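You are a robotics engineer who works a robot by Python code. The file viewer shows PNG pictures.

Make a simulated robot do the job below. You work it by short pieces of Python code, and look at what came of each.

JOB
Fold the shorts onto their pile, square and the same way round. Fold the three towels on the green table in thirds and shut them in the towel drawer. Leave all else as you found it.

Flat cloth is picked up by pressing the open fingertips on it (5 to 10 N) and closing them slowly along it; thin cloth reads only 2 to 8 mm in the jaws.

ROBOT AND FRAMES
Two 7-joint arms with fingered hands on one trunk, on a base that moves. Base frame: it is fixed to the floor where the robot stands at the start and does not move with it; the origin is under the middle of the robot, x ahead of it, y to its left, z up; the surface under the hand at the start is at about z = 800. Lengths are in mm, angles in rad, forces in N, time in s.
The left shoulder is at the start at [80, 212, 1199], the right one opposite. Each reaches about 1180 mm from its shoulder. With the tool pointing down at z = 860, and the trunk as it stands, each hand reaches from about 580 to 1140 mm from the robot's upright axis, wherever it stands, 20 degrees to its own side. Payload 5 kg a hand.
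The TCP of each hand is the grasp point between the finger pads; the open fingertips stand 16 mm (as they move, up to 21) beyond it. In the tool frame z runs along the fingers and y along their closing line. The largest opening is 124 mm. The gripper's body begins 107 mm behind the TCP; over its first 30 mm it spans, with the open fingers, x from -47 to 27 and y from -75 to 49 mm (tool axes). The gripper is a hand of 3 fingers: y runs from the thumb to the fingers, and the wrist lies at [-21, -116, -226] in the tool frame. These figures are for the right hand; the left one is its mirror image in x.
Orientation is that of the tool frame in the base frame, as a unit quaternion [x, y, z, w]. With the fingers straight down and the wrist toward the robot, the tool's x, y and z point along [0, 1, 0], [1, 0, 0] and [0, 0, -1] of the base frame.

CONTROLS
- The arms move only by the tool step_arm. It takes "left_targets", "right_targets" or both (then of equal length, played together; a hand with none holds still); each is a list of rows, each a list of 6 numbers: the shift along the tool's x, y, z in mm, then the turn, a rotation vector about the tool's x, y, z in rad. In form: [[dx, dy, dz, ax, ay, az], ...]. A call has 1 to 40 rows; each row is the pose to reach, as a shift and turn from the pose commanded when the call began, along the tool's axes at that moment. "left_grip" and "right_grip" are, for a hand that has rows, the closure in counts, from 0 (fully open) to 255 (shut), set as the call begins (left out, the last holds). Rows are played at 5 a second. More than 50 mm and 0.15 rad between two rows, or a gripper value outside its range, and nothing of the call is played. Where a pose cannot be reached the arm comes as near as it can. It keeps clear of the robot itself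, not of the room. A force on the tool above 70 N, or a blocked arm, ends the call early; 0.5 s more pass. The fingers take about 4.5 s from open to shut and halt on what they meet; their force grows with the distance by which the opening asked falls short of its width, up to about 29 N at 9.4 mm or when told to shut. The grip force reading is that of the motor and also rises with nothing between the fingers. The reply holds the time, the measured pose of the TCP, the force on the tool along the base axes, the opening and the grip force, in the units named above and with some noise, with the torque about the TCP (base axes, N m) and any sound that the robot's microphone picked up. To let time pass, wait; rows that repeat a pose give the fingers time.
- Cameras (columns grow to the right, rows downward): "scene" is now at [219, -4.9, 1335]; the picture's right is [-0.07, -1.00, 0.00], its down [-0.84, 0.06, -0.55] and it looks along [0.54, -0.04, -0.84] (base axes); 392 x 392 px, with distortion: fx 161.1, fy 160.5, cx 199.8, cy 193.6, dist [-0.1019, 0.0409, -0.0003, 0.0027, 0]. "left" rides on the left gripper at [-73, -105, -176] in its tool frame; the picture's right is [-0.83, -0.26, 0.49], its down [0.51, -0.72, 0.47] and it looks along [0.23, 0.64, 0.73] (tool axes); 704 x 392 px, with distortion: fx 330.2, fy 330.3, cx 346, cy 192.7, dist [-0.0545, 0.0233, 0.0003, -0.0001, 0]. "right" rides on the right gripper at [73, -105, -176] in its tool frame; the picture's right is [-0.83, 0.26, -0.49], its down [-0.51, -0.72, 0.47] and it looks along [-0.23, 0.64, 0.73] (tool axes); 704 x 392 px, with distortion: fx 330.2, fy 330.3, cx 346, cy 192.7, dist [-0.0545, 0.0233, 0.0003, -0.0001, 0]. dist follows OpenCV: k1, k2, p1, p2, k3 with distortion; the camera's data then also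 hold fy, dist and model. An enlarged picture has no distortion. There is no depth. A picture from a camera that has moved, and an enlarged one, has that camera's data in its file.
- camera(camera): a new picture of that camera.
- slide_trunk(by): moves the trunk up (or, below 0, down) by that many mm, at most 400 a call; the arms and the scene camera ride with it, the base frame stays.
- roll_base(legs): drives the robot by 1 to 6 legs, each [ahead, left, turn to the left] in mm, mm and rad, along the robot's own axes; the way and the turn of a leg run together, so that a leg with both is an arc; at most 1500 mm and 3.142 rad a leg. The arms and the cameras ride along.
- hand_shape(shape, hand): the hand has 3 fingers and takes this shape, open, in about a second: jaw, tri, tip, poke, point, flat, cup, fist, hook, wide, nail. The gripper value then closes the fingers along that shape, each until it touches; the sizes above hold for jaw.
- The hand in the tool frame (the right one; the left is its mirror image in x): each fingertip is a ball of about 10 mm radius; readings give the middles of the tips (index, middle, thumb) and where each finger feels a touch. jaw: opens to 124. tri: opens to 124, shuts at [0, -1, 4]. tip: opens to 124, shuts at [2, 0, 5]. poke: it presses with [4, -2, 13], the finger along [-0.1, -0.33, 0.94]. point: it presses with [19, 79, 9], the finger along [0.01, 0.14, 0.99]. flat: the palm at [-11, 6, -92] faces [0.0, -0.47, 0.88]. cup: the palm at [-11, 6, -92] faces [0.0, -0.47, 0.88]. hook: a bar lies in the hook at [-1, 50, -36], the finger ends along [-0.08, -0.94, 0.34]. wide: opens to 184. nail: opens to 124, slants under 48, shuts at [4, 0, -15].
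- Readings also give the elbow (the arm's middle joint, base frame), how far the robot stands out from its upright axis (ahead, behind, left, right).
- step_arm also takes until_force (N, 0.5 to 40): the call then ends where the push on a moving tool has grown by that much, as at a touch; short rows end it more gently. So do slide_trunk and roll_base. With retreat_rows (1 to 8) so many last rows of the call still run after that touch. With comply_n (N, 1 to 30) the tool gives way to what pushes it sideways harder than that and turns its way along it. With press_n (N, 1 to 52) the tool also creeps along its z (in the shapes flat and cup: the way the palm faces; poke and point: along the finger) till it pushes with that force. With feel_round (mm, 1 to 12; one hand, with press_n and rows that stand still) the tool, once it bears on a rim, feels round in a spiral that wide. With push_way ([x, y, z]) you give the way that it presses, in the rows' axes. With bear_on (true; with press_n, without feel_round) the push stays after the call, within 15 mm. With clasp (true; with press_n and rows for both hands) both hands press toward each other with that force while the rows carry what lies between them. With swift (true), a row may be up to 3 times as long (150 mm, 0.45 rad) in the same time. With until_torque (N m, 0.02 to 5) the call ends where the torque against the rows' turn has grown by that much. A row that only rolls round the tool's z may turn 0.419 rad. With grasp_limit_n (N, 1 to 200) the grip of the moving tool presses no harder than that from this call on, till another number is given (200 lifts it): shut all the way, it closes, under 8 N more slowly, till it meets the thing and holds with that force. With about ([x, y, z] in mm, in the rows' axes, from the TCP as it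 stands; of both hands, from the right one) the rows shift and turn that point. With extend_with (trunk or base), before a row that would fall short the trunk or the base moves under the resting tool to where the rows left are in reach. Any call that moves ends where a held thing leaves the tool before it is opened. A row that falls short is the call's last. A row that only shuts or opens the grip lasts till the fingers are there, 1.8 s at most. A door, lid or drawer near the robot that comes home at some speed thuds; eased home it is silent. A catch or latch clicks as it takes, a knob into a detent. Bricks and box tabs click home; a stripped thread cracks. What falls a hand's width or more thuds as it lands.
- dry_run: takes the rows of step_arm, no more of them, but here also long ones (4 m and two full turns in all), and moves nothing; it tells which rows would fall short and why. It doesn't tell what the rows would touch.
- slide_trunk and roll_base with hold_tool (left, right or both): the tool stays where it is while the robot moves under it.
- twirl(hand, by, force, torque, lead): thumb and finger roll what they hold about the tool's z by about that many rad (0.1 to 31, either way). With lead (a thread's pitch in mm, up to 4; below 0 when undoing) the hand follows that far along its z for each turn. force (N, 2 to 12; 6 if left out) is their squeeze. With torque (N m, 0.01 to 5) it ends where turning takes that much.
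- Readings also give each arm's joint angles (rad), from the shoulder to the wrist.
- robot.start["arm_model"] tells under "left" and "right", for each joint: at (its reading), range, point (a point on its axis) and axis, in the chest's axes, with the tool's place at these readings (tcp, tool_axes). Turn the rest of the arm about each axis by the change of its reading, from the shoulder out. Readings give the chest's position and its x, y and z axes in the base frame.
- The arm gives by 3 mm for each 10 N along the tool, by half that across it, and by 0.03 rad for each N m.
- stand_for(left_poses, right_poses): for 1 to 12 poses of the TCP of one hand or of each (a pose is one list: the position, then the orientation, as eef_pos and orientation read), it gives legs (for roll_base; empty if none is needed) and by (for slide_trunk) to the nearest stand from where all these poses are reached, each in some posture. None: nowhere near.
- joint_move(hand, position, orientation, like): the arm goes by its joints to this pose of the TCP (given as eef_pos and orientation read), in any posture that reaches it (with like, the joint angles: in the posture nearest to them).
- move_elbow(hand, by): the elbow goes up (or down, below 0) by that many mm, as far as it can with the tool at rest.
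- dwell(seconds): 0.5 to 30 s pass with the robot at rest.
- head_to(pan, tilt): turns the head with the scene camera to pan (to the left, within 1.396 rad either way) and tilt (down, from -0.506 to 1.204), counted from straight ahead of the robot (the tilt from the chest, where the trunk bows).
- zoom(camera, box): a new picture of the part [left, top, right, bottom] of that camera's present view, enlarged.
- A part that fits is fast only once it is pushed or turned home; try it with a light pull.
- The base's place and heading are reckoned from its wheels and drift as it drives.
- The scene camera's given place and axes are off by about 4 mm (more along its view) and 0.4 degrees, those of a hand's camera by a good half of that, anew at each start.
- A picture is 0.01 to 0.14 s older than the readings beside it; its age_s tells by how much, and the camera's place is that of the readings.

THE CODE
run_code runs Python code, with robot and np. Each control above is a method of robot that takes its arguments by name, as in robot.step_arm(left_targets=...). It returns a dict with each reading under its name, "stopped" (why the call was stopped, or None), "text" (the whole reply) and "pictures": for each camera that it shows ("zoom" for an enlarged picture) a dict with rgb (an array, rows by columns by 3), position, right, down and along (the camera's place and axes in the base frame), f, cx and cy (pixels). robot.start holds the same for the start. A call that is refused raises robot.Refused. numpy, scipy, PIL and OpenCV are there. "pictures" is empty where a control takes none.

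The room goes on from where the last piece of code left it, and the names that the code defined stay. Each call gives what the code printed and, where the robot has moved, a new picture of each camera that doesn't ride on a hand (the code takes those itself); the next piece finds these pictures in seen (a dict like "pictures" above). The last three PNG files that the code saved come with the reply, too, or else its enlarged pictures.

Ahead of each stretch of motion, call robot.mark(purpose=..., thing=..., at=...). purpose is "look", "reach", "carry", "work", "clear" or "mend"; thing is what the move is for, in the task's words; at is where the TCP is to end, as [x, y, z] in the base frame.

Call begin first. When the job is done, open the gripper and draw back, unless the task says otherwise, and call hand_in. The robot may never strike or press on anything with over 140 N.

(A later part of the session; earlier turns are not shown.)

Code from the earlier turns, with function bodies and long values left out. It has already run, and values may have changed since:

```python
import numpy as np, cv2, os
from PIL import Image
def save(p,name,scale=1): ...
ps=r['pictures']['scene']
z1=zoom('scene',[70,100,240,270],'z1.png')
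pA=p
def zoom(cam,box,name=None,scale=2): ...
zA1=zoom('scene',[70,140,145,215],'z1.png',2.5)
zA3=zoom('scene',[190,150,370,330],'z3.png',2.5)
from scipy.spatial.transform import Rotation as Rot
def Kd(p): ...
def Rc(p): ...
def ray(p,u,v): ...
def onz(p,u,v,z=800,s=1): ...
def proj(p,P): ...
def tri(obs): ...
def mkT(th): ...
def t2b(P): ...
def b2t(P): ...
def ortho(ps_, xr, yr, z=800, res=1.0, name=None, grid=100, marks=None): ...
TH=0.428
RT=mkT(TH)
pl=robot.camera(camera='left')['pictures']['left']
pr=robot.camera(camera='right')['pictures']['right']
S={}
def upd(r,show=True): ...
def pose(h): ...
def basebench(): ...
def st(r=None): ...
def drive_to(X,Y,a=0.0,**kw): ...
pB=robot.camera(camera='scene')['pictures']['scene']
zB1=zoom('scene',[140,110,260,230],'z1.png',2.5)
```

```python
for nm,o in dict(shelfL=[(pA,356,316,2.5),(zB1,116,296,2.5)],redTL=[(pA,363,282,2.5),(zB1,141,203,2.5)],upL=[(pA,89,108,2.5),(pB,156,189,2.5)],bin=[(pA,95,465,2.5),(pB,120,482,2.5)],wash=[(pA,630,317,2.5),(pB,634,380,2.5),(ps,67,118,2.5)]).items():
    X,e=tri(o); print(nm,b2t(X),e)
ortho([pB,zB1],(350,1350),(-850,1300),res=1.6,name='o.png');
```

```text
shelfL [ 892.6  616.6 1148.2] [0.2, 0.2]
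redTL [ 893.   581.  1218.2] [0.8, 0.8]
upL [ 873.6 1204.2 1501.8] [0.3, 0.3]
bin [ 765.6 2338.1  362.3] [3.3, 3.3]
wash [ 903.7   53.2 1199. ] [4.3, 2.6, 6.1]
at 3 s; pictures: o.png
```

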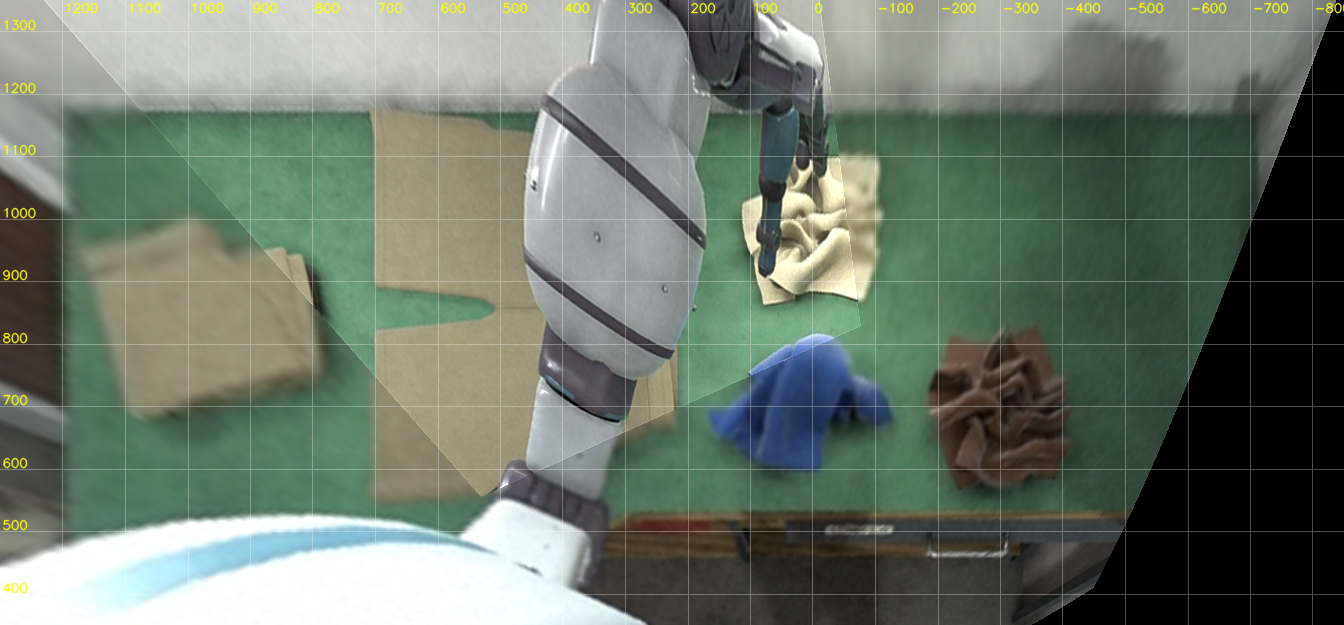

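```python
robot.mark(purpose='reach',thing='shorts',at=t2b([720,835,957]).tolist())
drive_to(-30,470,0.0)
upd(robot.head_to(pan=0.1,tilt=0.45),False)
pC=robot.camera(camera='scene')['pictures']['scene']; save(pC,'s.png',2.5); print(b2t(pC['position']),np.round(b2t(pC['along']),3).tolist())
```

```text
leg [-127.2  454.9] 0.423
L [728.9 820.3 958.5] z [0.01, -0.0, -1.0] y [1.0, -0.02, 0.01] F [-0.1  0.2 -0.1] w 123.7 gf 0.1 elb [241.3 926.2 956.1]
R [781.5 156.8 953.2] z [0.01, -0.0, -1.0] y [1.0, -0.01, 0.01] F [ 0.2  0.2 -0.2] w 123.7 gf 0.1 elb [ 286.8  -24.2 1011.1]
t 7.7 base [-19.592, 462.775, -0.013] trunk [-494.0, 69.0]
[ 173.   469.5 1498. ] [0.896, 0.078, -0.436]
at 9 s; pictures: scene, s.png
```

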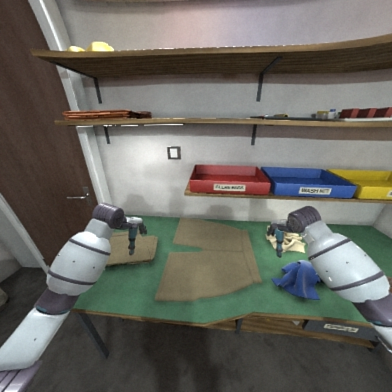

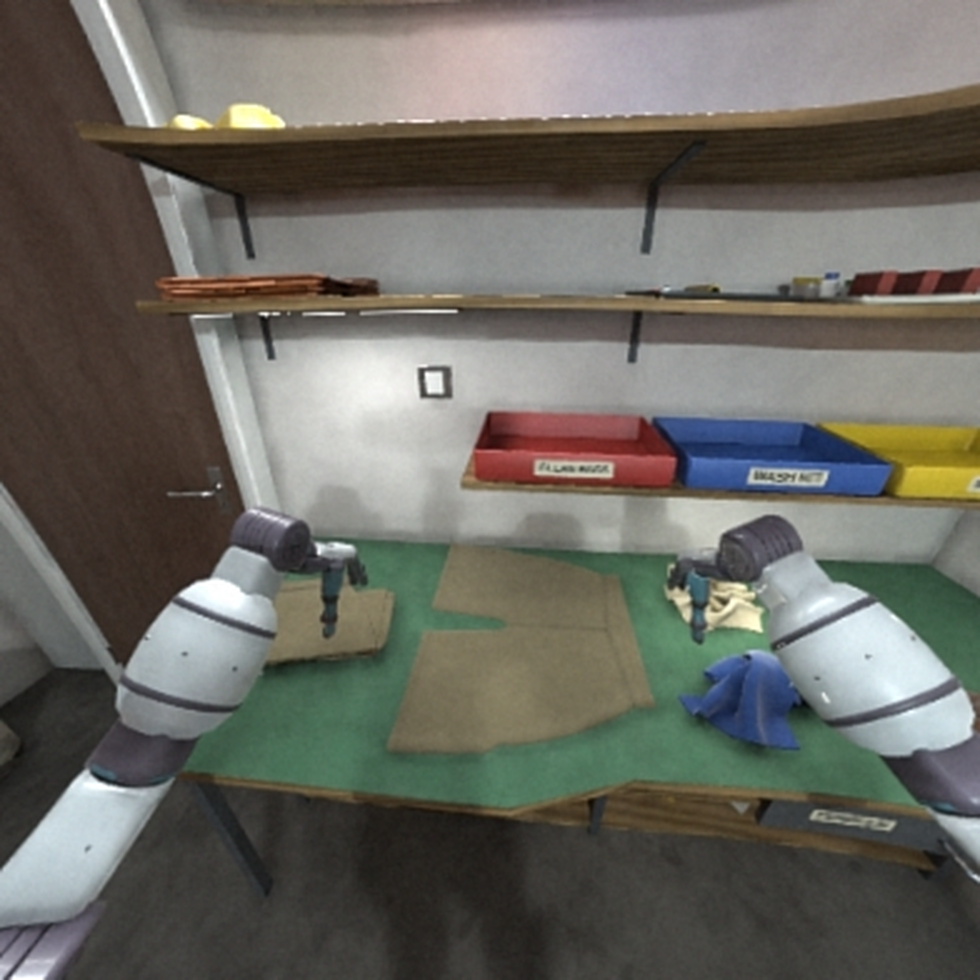

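```python
upd(robot.head_to(pan=0.1,tilt=0.8),False)
def snap(cam='scene'): return robot.camera(camera=cam)['pictures'][cam]
def zoomat(pts,cam='scene',name=None,scale=2.5,pad=6,p=None):
    if p is None: p=snap(cam)
    uv=proj(p,t2b(pts)); lo=np.nanmin(uv,0)-pad; hi=np.nanmax(uv,0)+pad; h,w=p['rgb'].shape[:2]
    c=(lo+hi)/2; sw=max(hi[0]-lo[0],(hi[1]-lo[1])*w/h); sw=min(sw,w); sh=sw*h/w
    c[0]=np.clip(c[0],sw/2,w-sw/2); c[1]=np.clip(c[1],sh/2,h-sh/2)
    return zoom(cam,[c[0]-sw/2,c[1]-sh/2,c[0]+sw/2,c[1]+sh/2],name,scale)
def box(xr,yr,z=800): return [[x,y,z] for x in xr for y in yr]
def top(xr,yr,name='o.png',z=800,res=None,nx=2,ny=2,grid=50,marks=None):
    p=snap(); L=[p]
    xs=np.linspace(xr[0],xr[1],nx+1); ys=np.linspace(yr[0],yr[1],ny+1)
    for i in range(nx):
        for j in range(ny):
            try: L.append(zoomat(box(xs[i:i+2],ys[j:j+2],z),p=p,pad=3))
            except Exception as e: print('zoom fail',e)
    if res is None: res=max((xr[1]-xr[0])/950,(yr[1]-yr[0])/1250)
    raw=ortho(L,xr,yr,z=z,res=res,name=name,grid=grid,marks=marks)
    return dict(L=L,raw=raw,xr=xr,yr=yr,res=res,z=z)
T0=top((450,1220),(150,1200),nx=2,ny=3,z=802)
zC1=zoomat(box((680,1000),(780,1180),810),name='z1.png')
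pl=snap('left'); save(pl,'l.png',1.5)
```

```text
at 10 s; pictures: scene, o.png, z1.png, l.png
```

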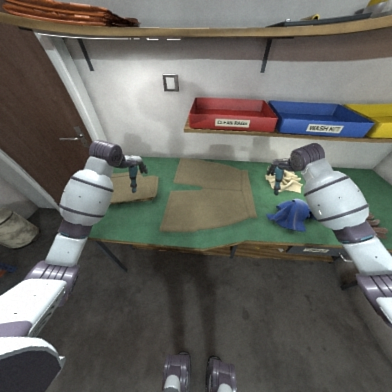

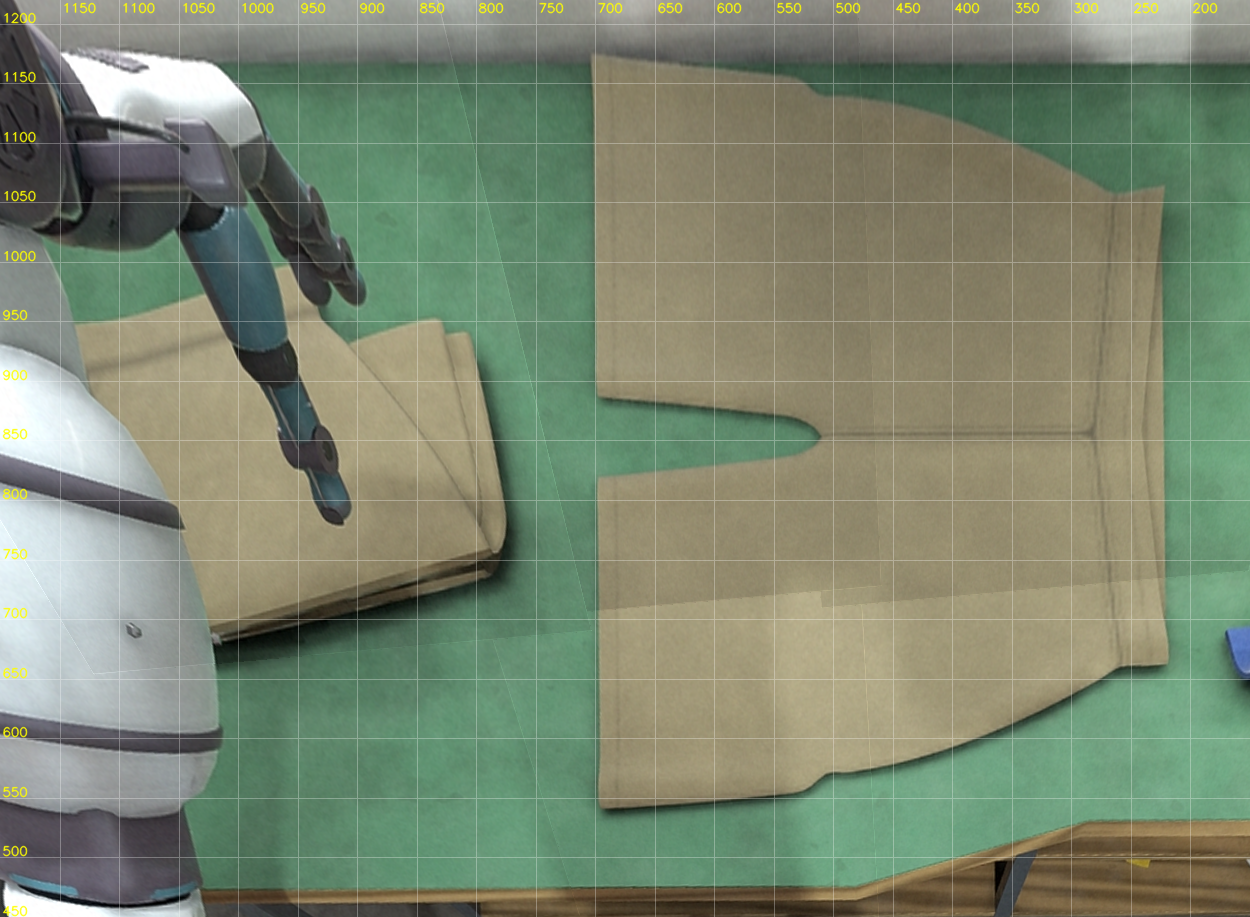

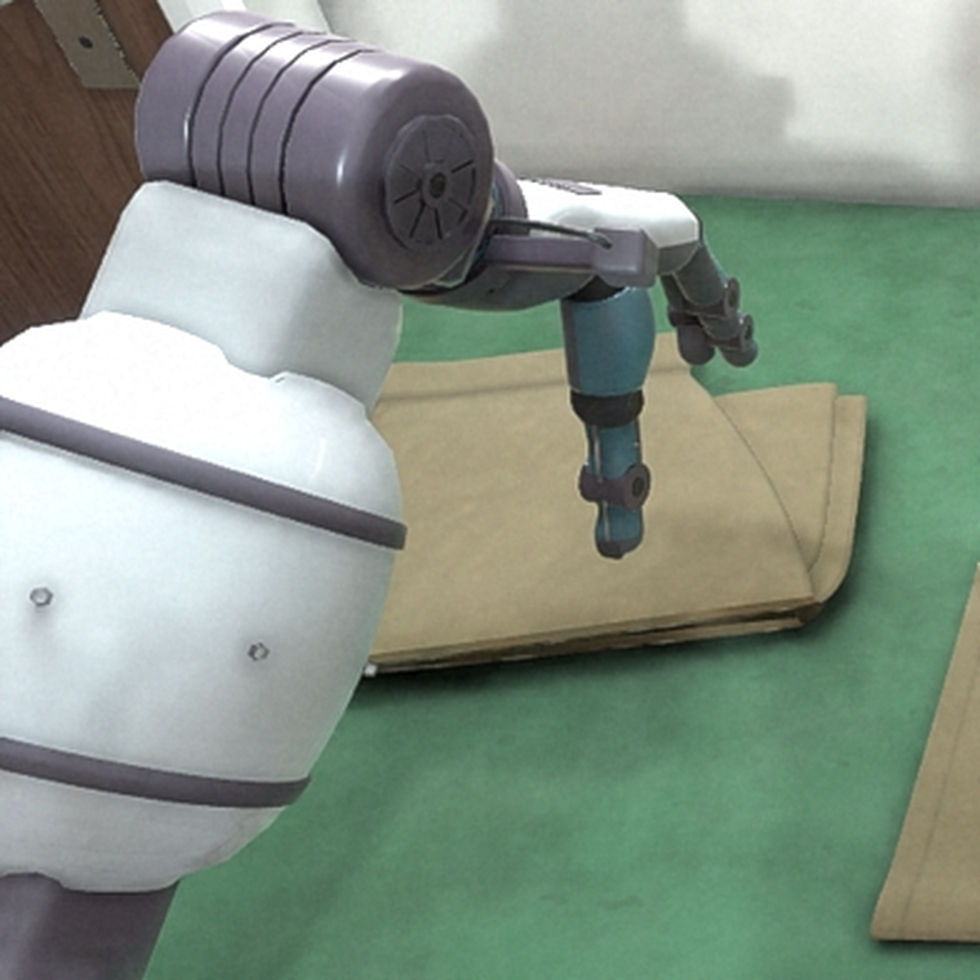

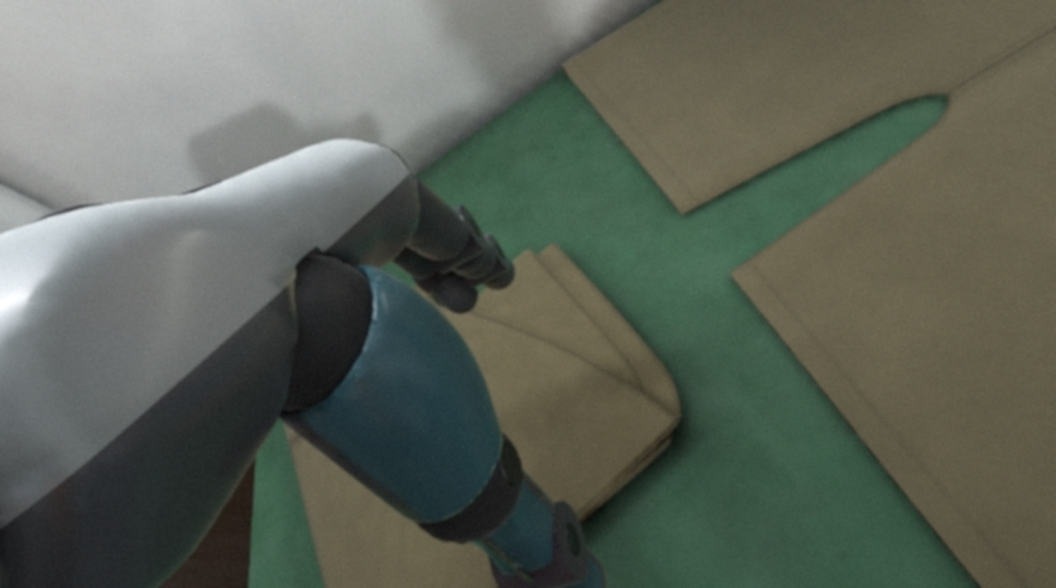

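```python
for nm,o in dict(legU=[(zA1,830,404,2.5),(zC1,835,383,2.5),(pl,528,251,1.5)],legL=[(zA1,852,423,2.5),(zC1,866,396,2.5),(pl,553,244,1.5)],
   nearR=[(zA1,627,580,2.5),(zC1,815,600,2.5),(pl,679,416,1.5)],waistR=[(zA1,728,335,2.5),(zC1,672,333,2.5)],
   hemNearIn=[(zA1,866,574,2.5),(pl,731,273,1.5)],hemFarIn=[(zA1,958,511,2.5),(pl,684,213,1.5)],hemNearOut=[(zA1,410,897,2.5),(zC1,872,936,2.5)]).items():
    X,e=tri(o); print(nm,b2t(X),e)
ortho([zA1],(620,1050),(720,1220),z=825,res=0.5,name='o.png',grid=50);
z=zoomat(box((680,770),(780,950),810),name='z1.png',pad=2)
z=zoomat(box((640,1080),(210,320),802),name='z2.png',pad=2)
```

```text
legU [934.4 822.5 818.8] [0.9, 1.3, 2.1]
legL [927.3 800.1 815.3] [1.4, 1.4, 2.9]
nearR [738.7 775.  823.8] [1.3, 2.0, 1.1]
waistR [978.4 948.6 816.8] [0.5, 0.5]
hemNearIn [818.6 694.  804.1] [2.1, 2.1]
hemFarIn [890.1 693.4 803.2] [1.9, 1.9]
hemNearOut [541.2 694.3 804.5] [0.4, 0.4]
at 10 s; pictures: o.png, z1.png, z2.png
```

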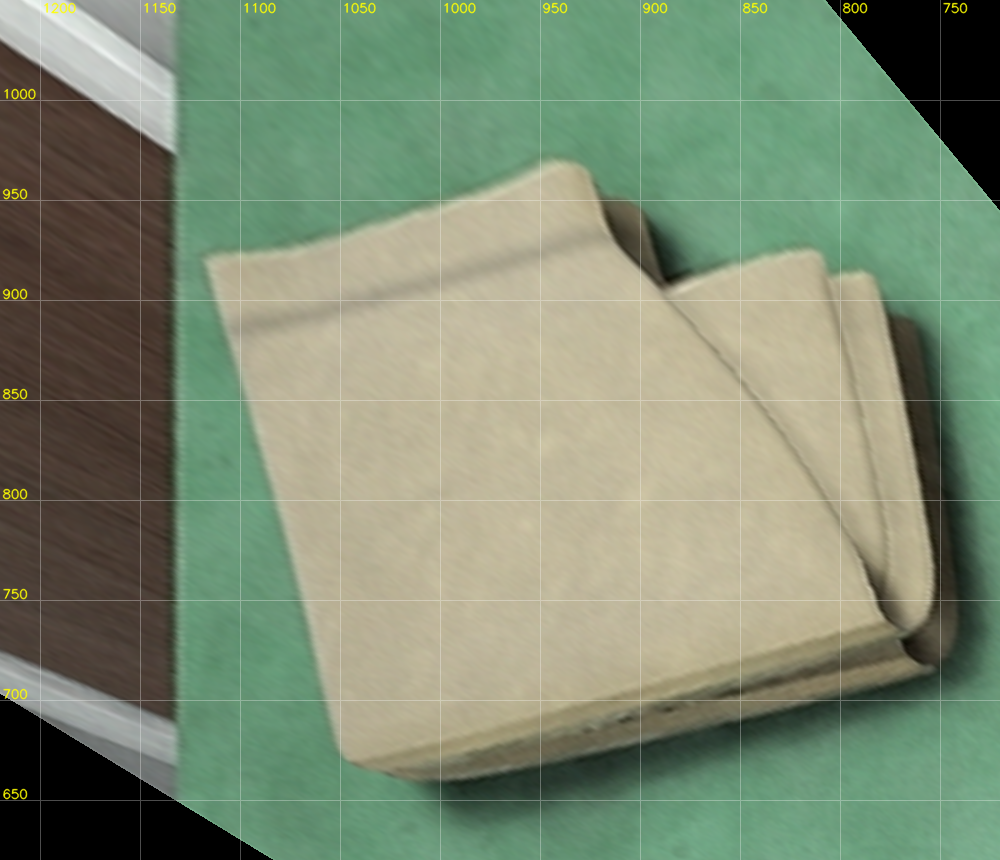

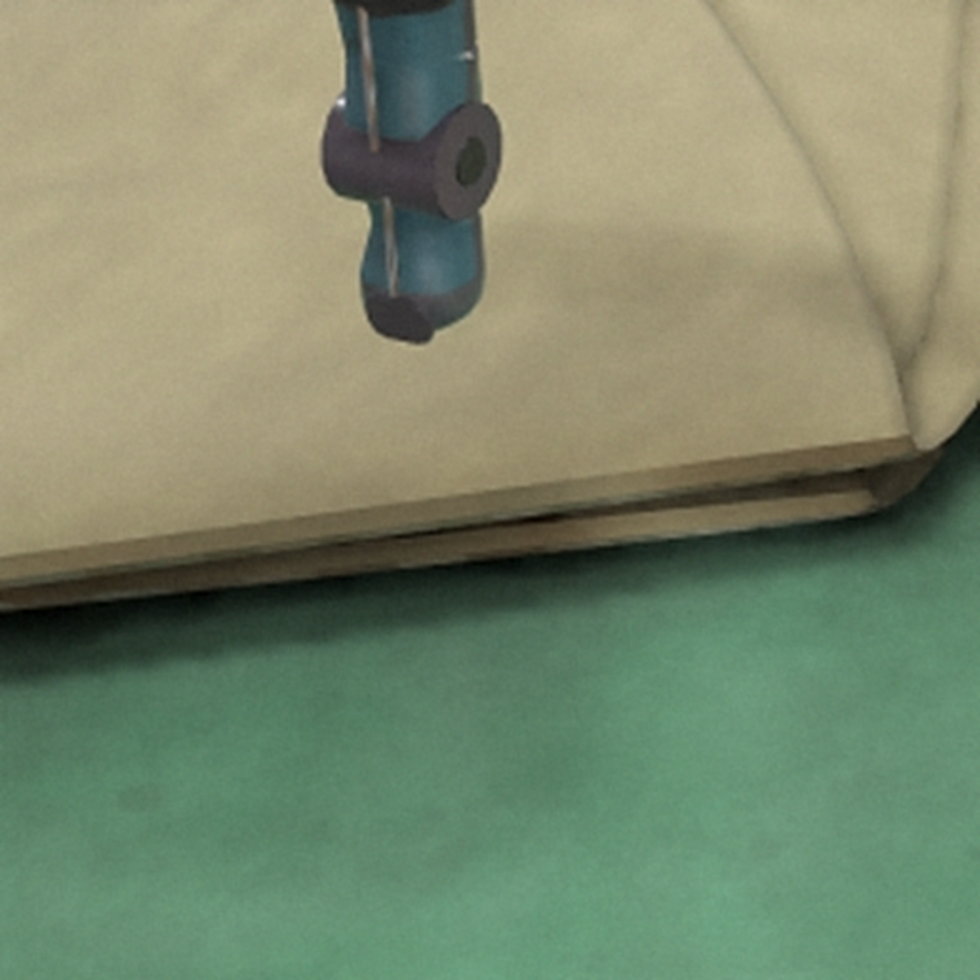

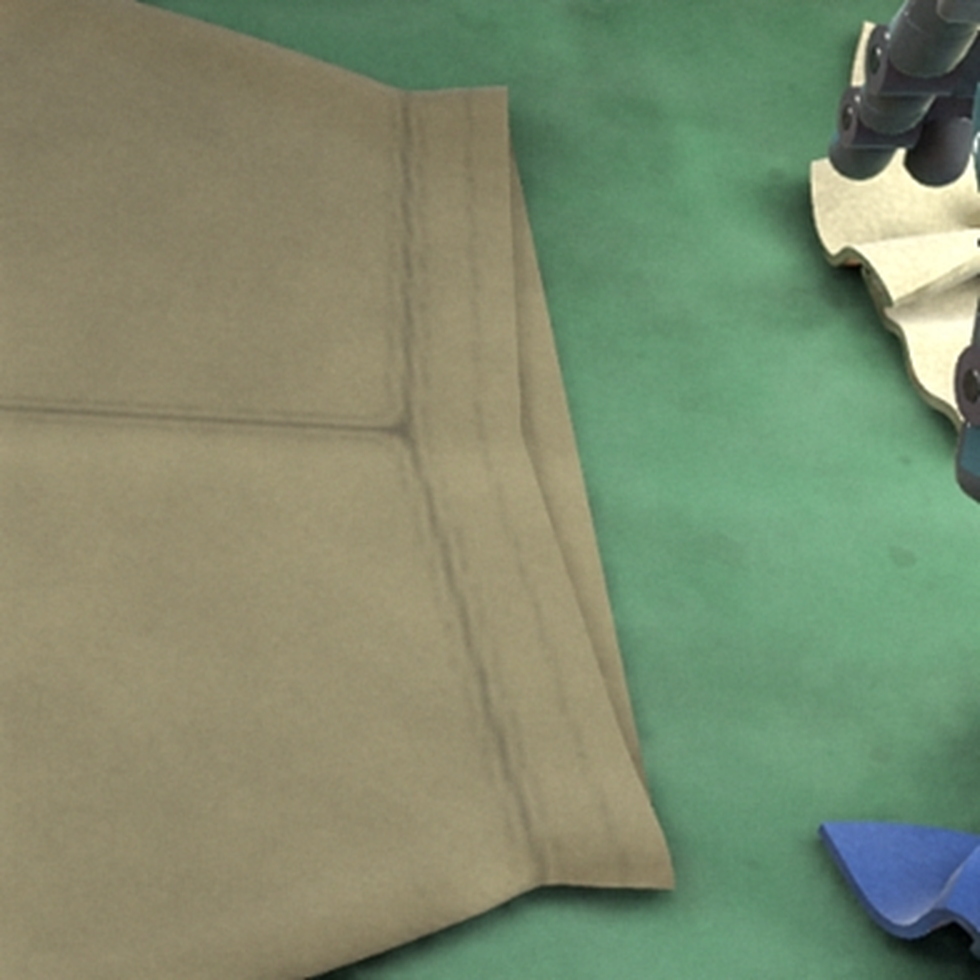

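```python
AM=robot.start['arm_model']
R0=np.array([[0,1,0],[1,0,0],[0,0,-1.]]).T
def ori(yaw=0,lean=0,az=None,pitch=0):
    # bench-frame orientation, degrees. lean: tool z tips toward azimuth az (default: the hand's own heading); pitch: about tool x, + = fingers forward/up
    if az is None: az=yaw
    R=Rot.from_euler('z',yaw,degrees=True)*Rot.from_matrix(R0)*Rot.from_euler('x',-pitch,degrees=True)
    a=np.radians(az); ax=np.array([np.sin(a),-np.cos(a),0])
    return Rot.from_rotvec(ax*np.radians(lean))*R
def bpose(h):
    p,R=pose(h); return b2t(p),Rot.from_matrix(RT.T)*R
def tobase(p,R): return t2b(p),Rot.from_matrix(RT)*R
def plist(p,R):
    a,b=tobase(p,R); return [*map(float,a),*map(float,b.as_quat())]
def fk(h,q,chest=None):
    m=AM[h]; R=np.eye(3); t=np.zeros(3); pts=[]; axs=[]
    for i in range(7):
        p=np.array(m['point'][i]); a=np.array(m['axis'][i]); a=a/np.linalg.norm(a)
        pts.append(R@p+t); axs.append(R@a)
        Ri=Rot.from_rotvec(a*(q[i]-m['at'][i])).as_matrix()
        t=R@(p-Ri@p)+t; R=R@Ri
    tcp=R@np.array(m['tcp'])+t; Rt=R@np.array(m['tool_axes']).T
    if chest is None: chest=(b2t(S['chest position']),RT.T@np.array(S['chest axes']).T)
    c,C=chest
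    return dict(pts=np.array(pts)@C.T+c,axs=np.array(axs)@C.T,tcp=C@tcp+c,R=C@Rt)
def rows_for(h,poses):
    p0,Rr=bpose(h); out=[]
    for p,R in poses:
        out.append([*map(float,Rr.inv().apply(np.array(p,float)-p0)),*map(float,(Rr.inv()*R).as_rotvec())])
    return out
print(np.round(ori(0,30).as_matrix(),2),np.round(ori(0,pitch=30).as_matrix(),2),np.round(ori(-90,25,0).as_matrix(),2).tolist())
f=fk('left',S['left_joint angles']); print(f['pts'],f['tcp'],bpose('left')[0],np.round(f['axs'],2).tolist())
im=np.ascontiguousarray(cv2.resize(zC1['rgb'].astype(np.uint8),None,fx=2.5,fy=2.5,interpolation=cv2.INTER_CUBIC))
def dot(im,p,P,s=2.5,c=(255,0,0),r=3):
    for uv in proj(p,t2b(np.atleast_2d(P))):
        if np.all(np.isfinite(uv)): cv2.circle(im,(int((uv[0]+.5)*s),int((uv[1]+.5)*s)),r,c,-1)
w=f['pts'][5]; a=f['axs'][5]; e1=np.cross(a,[0,0,1]); e1/=np.linalg.norm(e1); e2=np.cross(a,e1)
dot(im,zC1,f['pts'],c=(255,255,0),r=5)
for d in(-40,40):
    dot(im,zC1,[w+a*d+35*(np.cos(t)*e1+np.sin(t)*e2) for t in np.linspace(0,6.28,30)],r=2)
P,R=bpose('left'); dot(im,zC1,P+R.apply(S['left_fingertips']),c=(0,255,0))
Image.fromarray(im).save('z1.png')
L1=[plist([1140,665,815],ori(-70,25,0)),plist([575,665,835],ori(-70,55,0))]
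R1=[plist([1040,258,815],ori(70,25,0)),plist([680,258,835],ori(70,55,0))]
r=robot.stand_for(left_poses=L1,right_poses=R1); print(r['text'])
```

```text
[[ 0.   0.9  0.5]
 [ 1.   0.   0. ]
 [ 0.   0.5 -0.9]] [[ 0.   0.9  0.5]
 [ 1.   0.   0. ]
 [ 0.   0.5 -0.9]] [[0.91, 0.0, 0.42], [0.0, -1.0, -0.0], [0.42, 0.0, -0.91]]
[[  30.4  590.  1306.5]
 [  31.4  673.8 1306.5]
 [  84.4  750.6 1197.5]
 [ 241.4  926.2  956.8]
 [ 374.7  911.4 1014. ]
 [ 612.4  842.6 1184.1]
 [ 645.7  842.  1140.4]] [729.1 819.3 959.3] [729.2 819.2 958.8] [[-0.01, -1.0, 0.0], [0.9, -0.01, 0.43], [-0.37, -0.53, 0.76], [0.13, -0.84, -0.53], [-0.79, 0.23, -0.57], [-0.19, -0.97, -0.13], [-0.61, 0.01, 0.8]]
legs: [[375.0, 0.0, 0.0]]
by: 0.0
at 10 s; pictures: scene, z1.png
```

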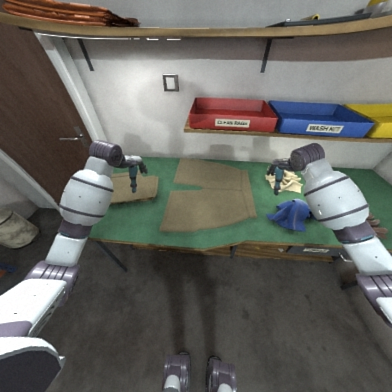

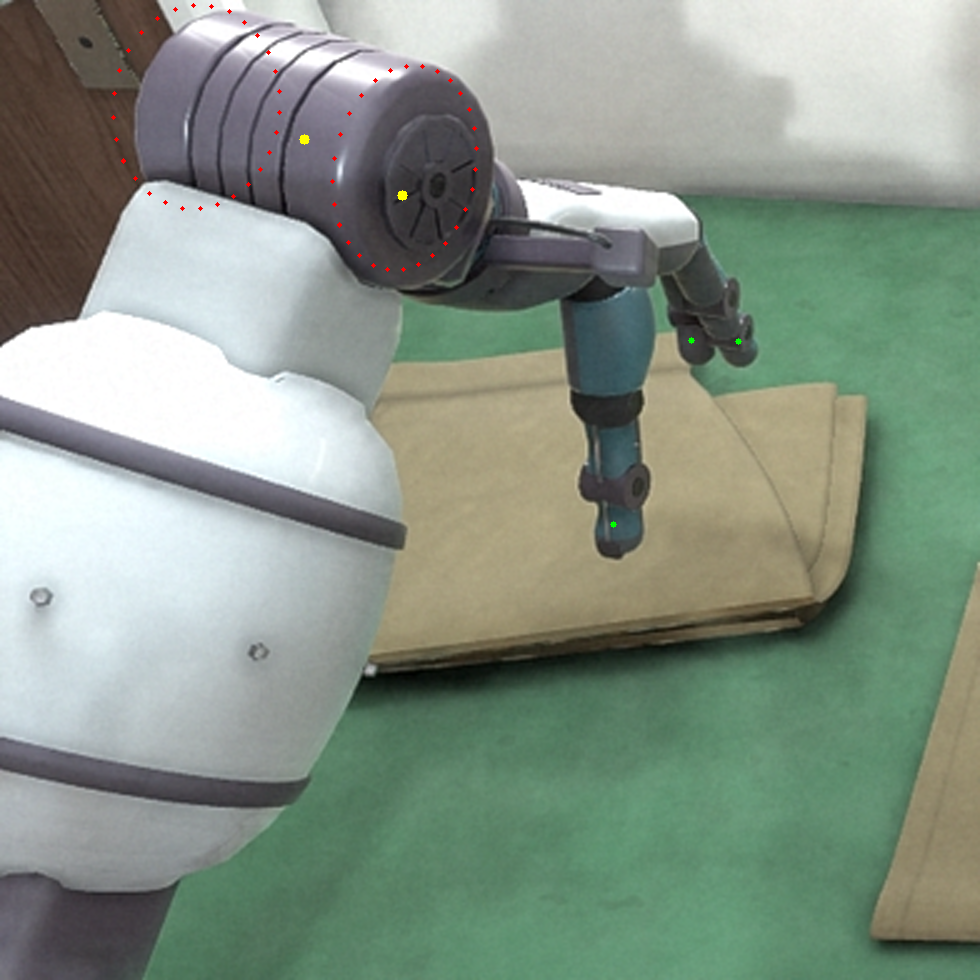

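```python
for nm,kw in dict(Lfar=dict(left_poses=[L1[0]]),Lnear=dict(left_poses=[L1[1]]),Rfar=dict(right_poses=[R1[0]]),Rnear=dict(right_poses=[R1[1]]),Lboth=dict(left_poses=L1),Rboth=dict(right_poses=R1)).items():
    print(nm,robot.stand_for(**kw)['text'].replace('\n',' '))
print(robot.dry_run(left_targets=rows_for('left',[([575,665,835],ori(-70,55,0))]))['text'])
print(robot.dry_run(right_targets=rows_for('right',[([680,258,835],ori(70,55,0))]))['text'])
print(robot.dry_run(left_targets=rows_for('left',[([1140,665,815],ori(-70,25,0))]))['text'])
print(robot.dry_run(right_targets=rows_for('right',[([1040,258,815],ori(70,25,0))]))['text'])
```

```text
Lfar legs: [[225.0, 75.0, 0.0]] by: -200.0
Lnear legs: [] by: 0.0
Rfar legs: [[225.0, -75.0, 0.0]] by: 0.0
Rnear legs: [] by: 0.0
Lboth legs: [[375.0, 0.0, 0.0]] by: 0.0
Rboth legs: [[225.0, -75.0, 0.0]] by: 0.0
every row is in reach
left fingertips at the last pose, as now bent (base frame): [[288.0, 785.0, 846.0], [297.0, 799.0, 864.0], [208.0, 900.0, 814.0]]
every row is in reach
right fingertips at the last pose, as now bent (base frame): [[494.0, 586.0, 846.0], [510.0, 585.0, 865.0], [528.0, 450.0, 814.0]]
left hand would fall short: row 1 (row 1: the arm is stretched; short by 117.0 mm and 0.332 rad; the last pose is in reach with the trunk moved by -350.0 mm; with extend_with the robot looks for a place from which the rows are in reach)
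left fingertips at the last pose, as now bent (base frame): [[805.0, 1022.0, 818.0], [821.0, 1039.0, 827.0], [713.0, 1131.0, 803.0]]
right hand would fall short: row 1 (row 1: the arm is stretched; short by 28.0 mm and 0.122 rad; the last pose is in reach with the trunk moved by -50.0 mm; with extend_with the robot looks for a place from which the rows are in reach)
right fingertips at the last pose, as now bent (base frame): [[825.0, 737.0, 818.0], [848.0, 739.0, 827.0], [848.0, 596.0, 803.0]]
at 10 s; pictures: scene
```

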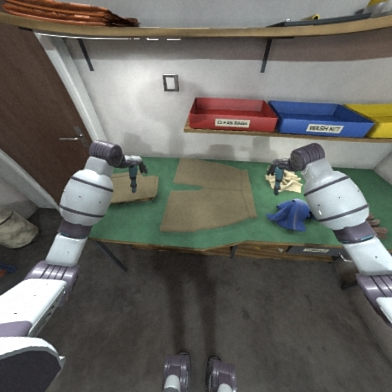

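```python
from scipy.optimize import least_squares
def chest_at(X,Y,a,up=None):
    bx,by,ba=basebench(); c=b2t(S['chest position'])-[bx,by,0]; C=RT.T@np.array(S['chest axes']).T
    Rz=mkT(np.radians(a)-ba)
    return Rz@c+[X,Y,0],Rz@C
def ik(h,p,R,chest=None,q0=None,elbz=None):
    lo,hi=np.array(AM[h]['range']).T
    if q0 is None: q0=S[h+'_joint angles']
    q0=np.clip(np.array(q0,float),lo+1e-3,hi-1e-3); Rm=R.as_matrix()
    def res(q):
        f=fk(h,q,chest); M=f['R']@Rm.T
        e=Rot.from_matrix(M).as_rotvec()
        mar=np.maximum(0,0.2-np.minimum(q-lo,hi-q))
        out=[*(f['tcp']-p),*(e*300),*((q-q0)*1.5),*(mar*15)]
        if elbz is not None: out.append(0.02*max(0,elbz-f['pts'][3][2]))
        return out
    s=least_squares(res,q0,bounds=(lo,hi),max_nfev=60); f=fk(h,s.x,chest)
    return s.x,f,np.linalg.norm(s.fun[:6]),np.minimum(s.x-lo,hi-s.x)
def showik(h,poses,chest=None,q=None,elbz=900):
    for p,R in poses:
        q,f,e,m=ik(h,np.array(p,float),R,chest,q,elbz)
        print(h[0],np.round(p).tolist(),'err %.1f'%e,'minmargin %.2f j%d'%(m.min(),m.argmin()+1),'q',np.round(q,2).tolist(),'elb',np.round(f['pts'][3]).tolist(),'wr',np.round(f['pts'][5]).tolist())
    return q
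ch=chest_at(140,463,0)
showik('left',[([1140,665,815],ori(-70,25,0)),([858,665,1000],ori(-70,40,0)),([575,665,835],ori(-70,60,0))],ch)
showik('right',[([1040,258,815],ori(70,25,0)),([858,258,930],ori(70,45,0)),([680,258,835],ori(70,60,0))],ch)
for b in [(140,463,0),(50,750,-25),(100,850,-35),(0,700,-15)]:
    print('base',b); ch=chest_at(*b)
    showik('left',[([828,480,815],ori(-90)),([780,620,1100],ori(-70,20))],ch)
    showik('right',[([605,480,815],ori(-90)),([570,545,1100],ori(-70,20))],ch)
```

```text
l [1140, 665, 815] err 0.1 minmargin 0.56 j2 q [1.28, 0.16, -0.13, 0.64, 0.95, -1.05, -1.63] elb [587.0, 749.0, 1050.0] wr [1027.0, 781.0, 1011.0]
l [858, 665, 1000] err 0.0 minmargin 0.47 j4 q [0.65, 0.37, -0.02, 2.05, 0.91, -1.3, -1.11] elb [353.0, 849.0, 891.0] wr [698.0, 781.0, 1160.0]
l [575, 665, 835] err 0.0 minmargin 0.18 j4 q [-0.29, 0.09, 0.23, 2.33, 1.32, -0.81, -2.13] elb [-69.0, 725.0, 905.0] wr [370.0, 781.0, 931.0]
r [1040, 258, 815] err 0.0 minmargin 0.82 j2 q [1.03, 0.42, -0.43, 1.19, 1.14, -1.01, -1.29] elb [491.0, 71.0, 980.0] wr [927.0, 142.0, 1011.0]
r [858, 258, 930] err 0.0 minmargin 0.51 j4 q [0.54, 0.56, -0.17, 2.0, 0.96, -0.92, -1.13] elb [298.0, 2.0, 911.0] wr [685.0, 142.0, 1076.0]
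r [680, 258, 835] err 0.0 minmargin 0.32 j4 q [-0.04, 0.73, -0.18, 2.19, 0.95, -0.25, -1.39] elb [83.0, -63.0, 960.0] wr [475.0, 142.0, 931.0]
base (140, 463, 0)
l [828, 480, 815] err 0.0 minmargin 0.42 j6 q [0.91, 0.24, -0.46, 1.52, 1.02, -1.58, -1.0] elb [460.0, 773.0, 924.0] wr [849.0, 596.0, 1040.0]
l [780, 620, 1100] err 0.0 minmargin 0.30 j6 q [0.89, 0.39, -0.0, 1.99, 1.33, -1.71, -0.54] elb [444.0, 857.0, 944.0] wr [736.0, 802.0, 1272.0]
r [605, 480, 815] err 26.3 minmargin 0.00 j2 q [0.24, -0.4, -0.49, 1.96, -1.17, -2.01, 1.52] elb [170.0, 454.0, 872.0] wr [564.0, 585.0, 1028.0]
r [570, 545, 1100] err 86.7 minmargin 0.00 j2 q [0.38, -0.4, -0.95, 2.17, -1.75, -2.01, 0.85] elb [220.0, 465.0, 878.0] wr [435.0, 669.0, 1208.0]
base (50, 750, -25)
l [828, 480, 815] err 0.0 minmargin 0.61 j6 q [1.03, 0.22, -0.36, 1.25, 0.88, -1.39, -0.84] elb [510.0, 869.0, 959.0] wr [849.0, 596.0, 1040.0]
l [780, 620, 1100] err 0.0 minmargin 0.41 j6 q [0.9, 0.33, 0.03, 1.98, 0.96, -1.6, -0.35] elb [489.0, 954.0, 938.0] wr [736.0, 802.0, 1272.0]
r [605, 480, 815] err 0.1 minmargin 0.10 j6 q [0.55, -0.28, -0.4, 1.77, -0.89, -1.91, 1.21] elb [177.0, 619.0, 866.0] wr [584.0, 596.0, 1040.0]
r [570, 545, 1100] err 0.2 minmargin 0.00 j2 q [0.68, -0.4, -0.69, 2.12, -1.31, -1.99, 0.57] elb [242.0, 657.0, 907.0] wr [486.0, 712.0, 1272.0]
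base (100, 850, -35)
l [828, 480, 815] err 0.0 minmargin 0.66 j6 q [0.97, 0.28, -0.36, 1.36, 0.84, -1.34, -0.65] elb [569.0, 926.0, 946.0] wr [849.0, 596.0, 1040.0]
l [780, 620, 1100] err 0.0 minmargin 0.40 j4 q [0.82, 0.37, 0.03, 2.12, 0.84, -1.57, -0.18] elb [551.0, 1004.0, 924.0] wr [737.0, 802.0, 1272.0]
r [605, 480, 815] err 0.0 minmargin 0.16 j6 q [0.55, -0.22, -0.42, 1.81, -0.79, -1.85, 1.1] elb [188.0, 677.0, 858.0] wr [584.0, 596.0, 1040.0]
r [570, 545, 1100] err 0.1 minmargin 0.05 j2 q [0.66, -0.35, -0.67, 2.22, -1.15, -1.93, 0.47] elb [256.0, 710.0, 894.0] wr [486.0, 712.0, 1272.0]
base (0, 700, -15)
l [828, 480, 815] err 0.0 minmargin 0.46 j2 q [1.17, 0.06, -0.37, 0.97, 0.86, -1.4, -1.04] elb [463.0, 810.0, 1003.0] wr [849.0, 596.0, 1040.0]
l [780, 620, 1100] err 0.0 minmargin 0.37 j6 q [1.03, 0.19, -0.01, 1.76, 0.95, -1.64, -0.54] elb [435.0, 897.0, 962.0] wr [736.0, 802.0, 1272.0]
r [605, 480, 815] err 0.1 minmargin 0.08 j6 q [0.61, -0.3, -0.28, 1.71, -0.93, -1.93, 1.27] elb [173.0, 590.0, 875.0] wr [584.0, 596.0, 1040.0]
r [570, 545, 1100] err 2.1 minmargin 0.00 j2 q [0.74, -0.4, -0.58, 2.04, -1.36, -2.01, 0.64] elb [230.0, 632.0, 917.0] wr [485.0, 712.0, 1271.0]
at 10 s; pictures: none, as the robot has not moved
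```

```python
from scipy.interpolate import PchipInterpolator, CubicSpline
from scipy.spatial.transform import RotationSpline, Slerp
def curves(W,start=True):
    # W: {hand:[(pos,Rot),...]} equal counts; common parameter by the larger step
    Q={h:([bpose(h)] if start else [])+[(np.array(p,float),R) for p,R in w] for h,w in W.items()}
    n=len(next(iter(Q.values()))); d=np.zeros(n-1)
    for h,q in Q.items():
        for i in range(n-1): d[i]=max(d[i],np.linalg.norm(q[i+1][0]-q[i][0]),(q[i][1].inv()*q[i+1][1]).magnitude()*330,1e-2)
    s=np.r_[0,np.cumsum(d)]; F={}
    for h,q in Q.items():
        F[h]=(PchipInterpolator(s,np.array([a for a,b in q])),Slerp(s,Rot.concatenate([b for a,b in q])))
    return s,F
def plan(W,v=36,ease=True,start=True):
    s,F=curves(W,start); L=s[-1]
    for n in range(max(1,int(np.ceil(L/v))),400):
        w=np.ones(n)
        if ease and n>=4: w[0]=.55; w[-1]=.35; w[-2]=.75
        u=np.minimum(np.cumsum(w)/w.sum()*L,L)
        if np.diff(np.r_[0,u]).max()>v*1.02: continue
        P={h:[(F[h][0](x),F[h][1](x)) for x in u] for h in W}
        ok=True
        for h in W:
            q=[(F[h][0](0),F[h][1](0))]+P[h]
            for a,b in zip(q,q[1:]):
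                if np.linalg.norm(a[0]-b[0])>47 or (a[1].inv()*b[1]).magnitude()>0.14: ok=False
        if ok: return P
def play(P,grip=None,hold=0,show=True,**kw):
    P={h:list(p)+[p[-1]]*hold for h,p in P.items()}
    n=len(next(iter(P.values()))); k=int(np.ceil(n/40)); m=int(np.ceil(n/k))
    for i in range(0,n,m):
        a={h+'_targets':rows_for(h,P[h][i:i+m]) for h in P}
        if grip is not None:
            for h in P:
                g=grip.get(h) if isinstance(grip,dict) else grip
                if g is not None: a[h+'_grip']=int(g)
        r=robot.step_arm(**a,**kw); upd(r,False); LAST[0]=r
        if r.get('stopped'): break
    if show: st(r)
    return r
LAST=[None]
def go(L=None,R=None,v=36,grip=None,hold=0,ease=True,show=True,**kw):
    W={}
    if L: W['left']=L
    if R: W['right']=R
    return play(plan(W,v,ease),grip,hold,show,**kw)
def dry(L=None,R=None,v=36):
    W={}
    if L: W['left']=L
    if R: W['right']=R
    P=plan(W,v); n=len(next(iter(P.values()))); idx=np.unique(np.round(np.linspace(0,n-1,min(n,40))).astype(int))
    t=robot.dry_run(**{h+'_targets':rows_for(h,[P[h][i] for i in idx]) for h in P})['text']
    t='\n'.join(l for l in t.split('\n') if 'fingertips' not in l); print('dry',n,'rows:',t); return 'every row is in reach' in t
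def mark(purpose,thing,at): robot.mark(purpose=purpose,thing=thing,at=[float(x) for x in t2b(at)])
def tips(h):
    p,R=bpose(h); return p+R.apply(np.array(S[h+'_fingertips'],float))
OL=ori(-85,24,5); OR=ori(80,20,-10)
L=[([900,680,880],OL)]; R=[([800,262,865],OR)]
if dry(L,R):
    mark('reach','shorts',[1138,668,820])
    go(L,R,grip=150)
    print(S['left_fingertips'],S['right_fingertips'],tips('left'),tips('right'),sep='\n')
```

```text
dry 15 rows: every row is in reach
  > left joints allow a turn about the tool's z of: [1.92, -4.712]
  > right joints allow a turn about the tool's z of: [4.712, -2.443]
L [899.7 680.6 880.6] z [0.4, 0.03, -0.91] y [0.09, -1.0, 0.0] F [-0.2 -0.5  0.1] w 50.5 gf 0.1 elb [ 383.5  852.7 1034.1]
R [800.4 262.  864.4] z [0.33, -0.06, -0.94] y [0.18, 0.98, 0.0] F [ 0.1 -0.  -1.3] w 52.1 gf 0.1 elb [ 317.1   -8.4 1026. ]
t 14.5 base [-19.584, 462.551, -0.013] trunk [-494.0, 69.0]
[[-7.7, 35.1, 4.7], [14.6, 34.8, 5.4], [0.5, -36.8, 4.4]]
[[8.2, 36.4, 4.9], [-15.6, 35.3, 4.2], [-0.2, -36.3, 4.3]]
[[897.8 645.1 873.3]
 [918.3 647.3 881.7]
 [898.6 717.4 876.6]]
[[800.8 298.9 857. ]
 [822.4 294.  865.8]
 [795.6 226.  860.4]]
at 15 s; pictures: scene
```

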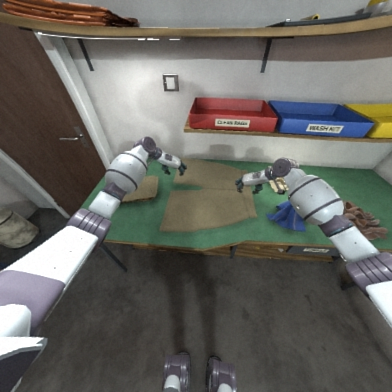

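```python
T1=top((620,1050),(720,1220),z=822,nx=1,ny=1,name='o.png',res=0.5)
zs=zoomat([[890,617,1148],[890,500,1100],[890,680,1230]],name='z1.png')
print(fk('right',S['right_joint angles'])['pts'][5],fk('left',S['left_joint angles'])['pts'][5])
pl=snap('left'); save(pl,'l.png',1.5)
```

```text
[ 724.5  157.4 1083.4] [ 818.   789.9 1094.6]
at 15 s; pictures: o.png, z1.png, l.png
```

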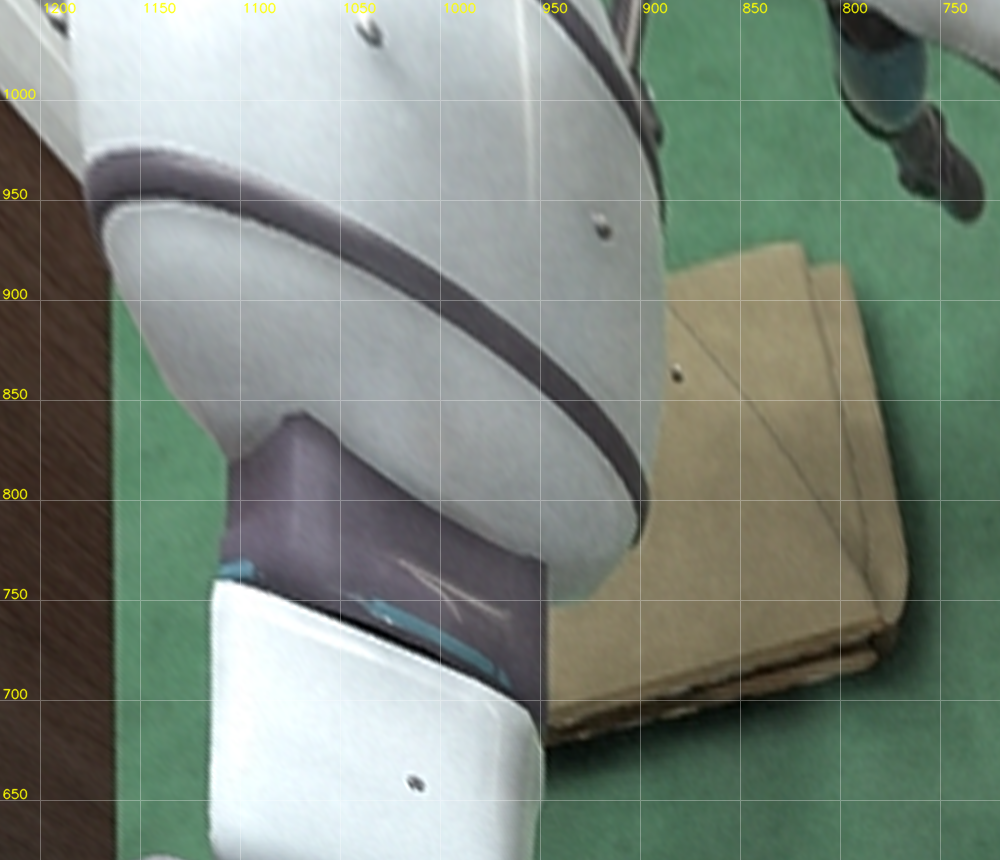

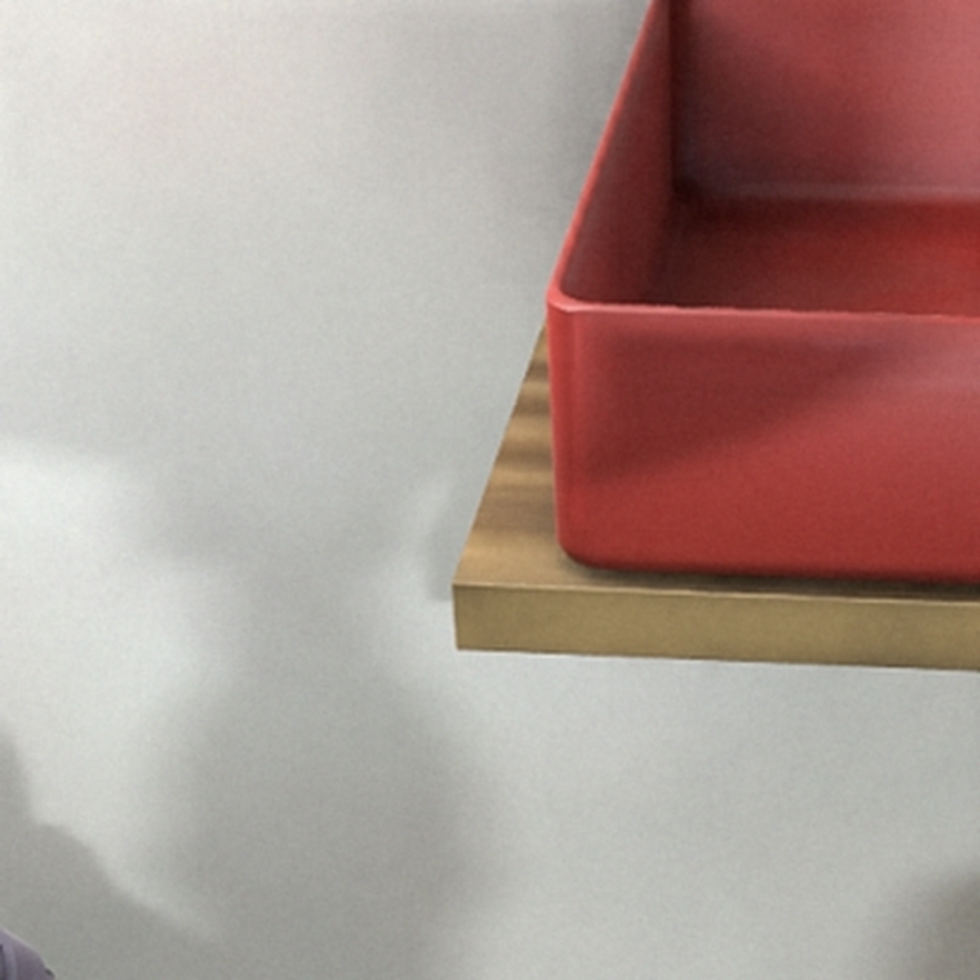

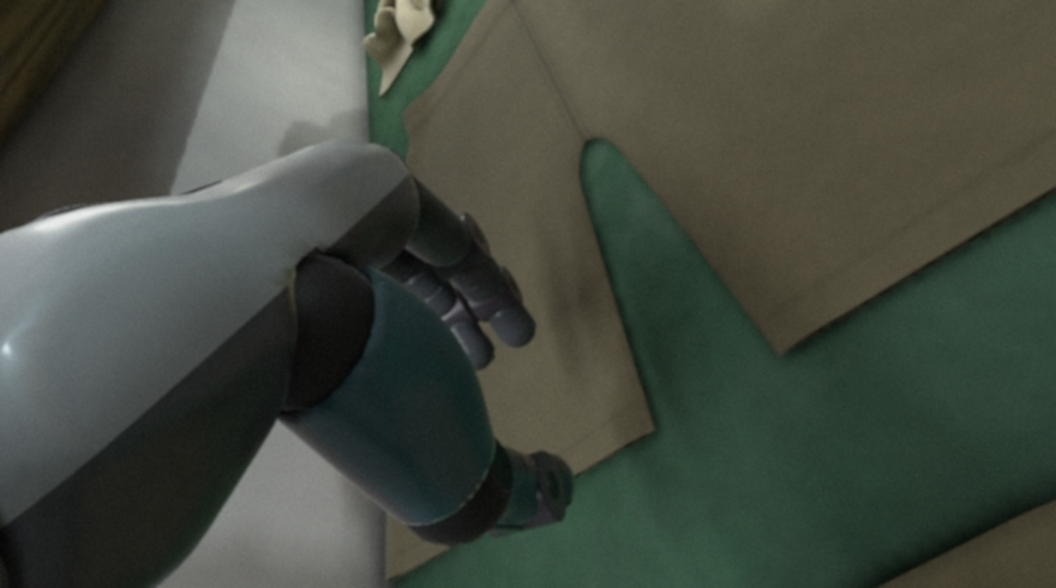

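```python
for nm,o in dict(top=[(zs,455,584,2.5),(zB1,116,296,2.5)],bot=[(zs,458,648,2.5),(zB1,118,318,2.5)]).items():
    X,e=tri(o); print(nm,b2t(X),e)
for uv in[(783,352),(654,430),(600,138)]: print(b2t(onz(pl,*uv,z=803,s=1.5)))
pr=snap('right'); save(pr,'r.png',1.5)
ortho([pl],(700,1220),(350,900),z=803,res=0.7,name='o.png',grid=50);
ortho([pr],(700,1220),(150,700),z=803,res=0.7,name='o2.png',grid=50);
```

```text
top [ 881.9  607.2 1152.9] [0.3, 0.3]
bot [ 879.8  607.2 1137.3] [0.4, 0.4]
[819.8 695.1 803. ]
[893.5 695.7 803. ]
[849.  508.9 803. ]
at 15 s; pictures: r.png, o.png, o2.png
```

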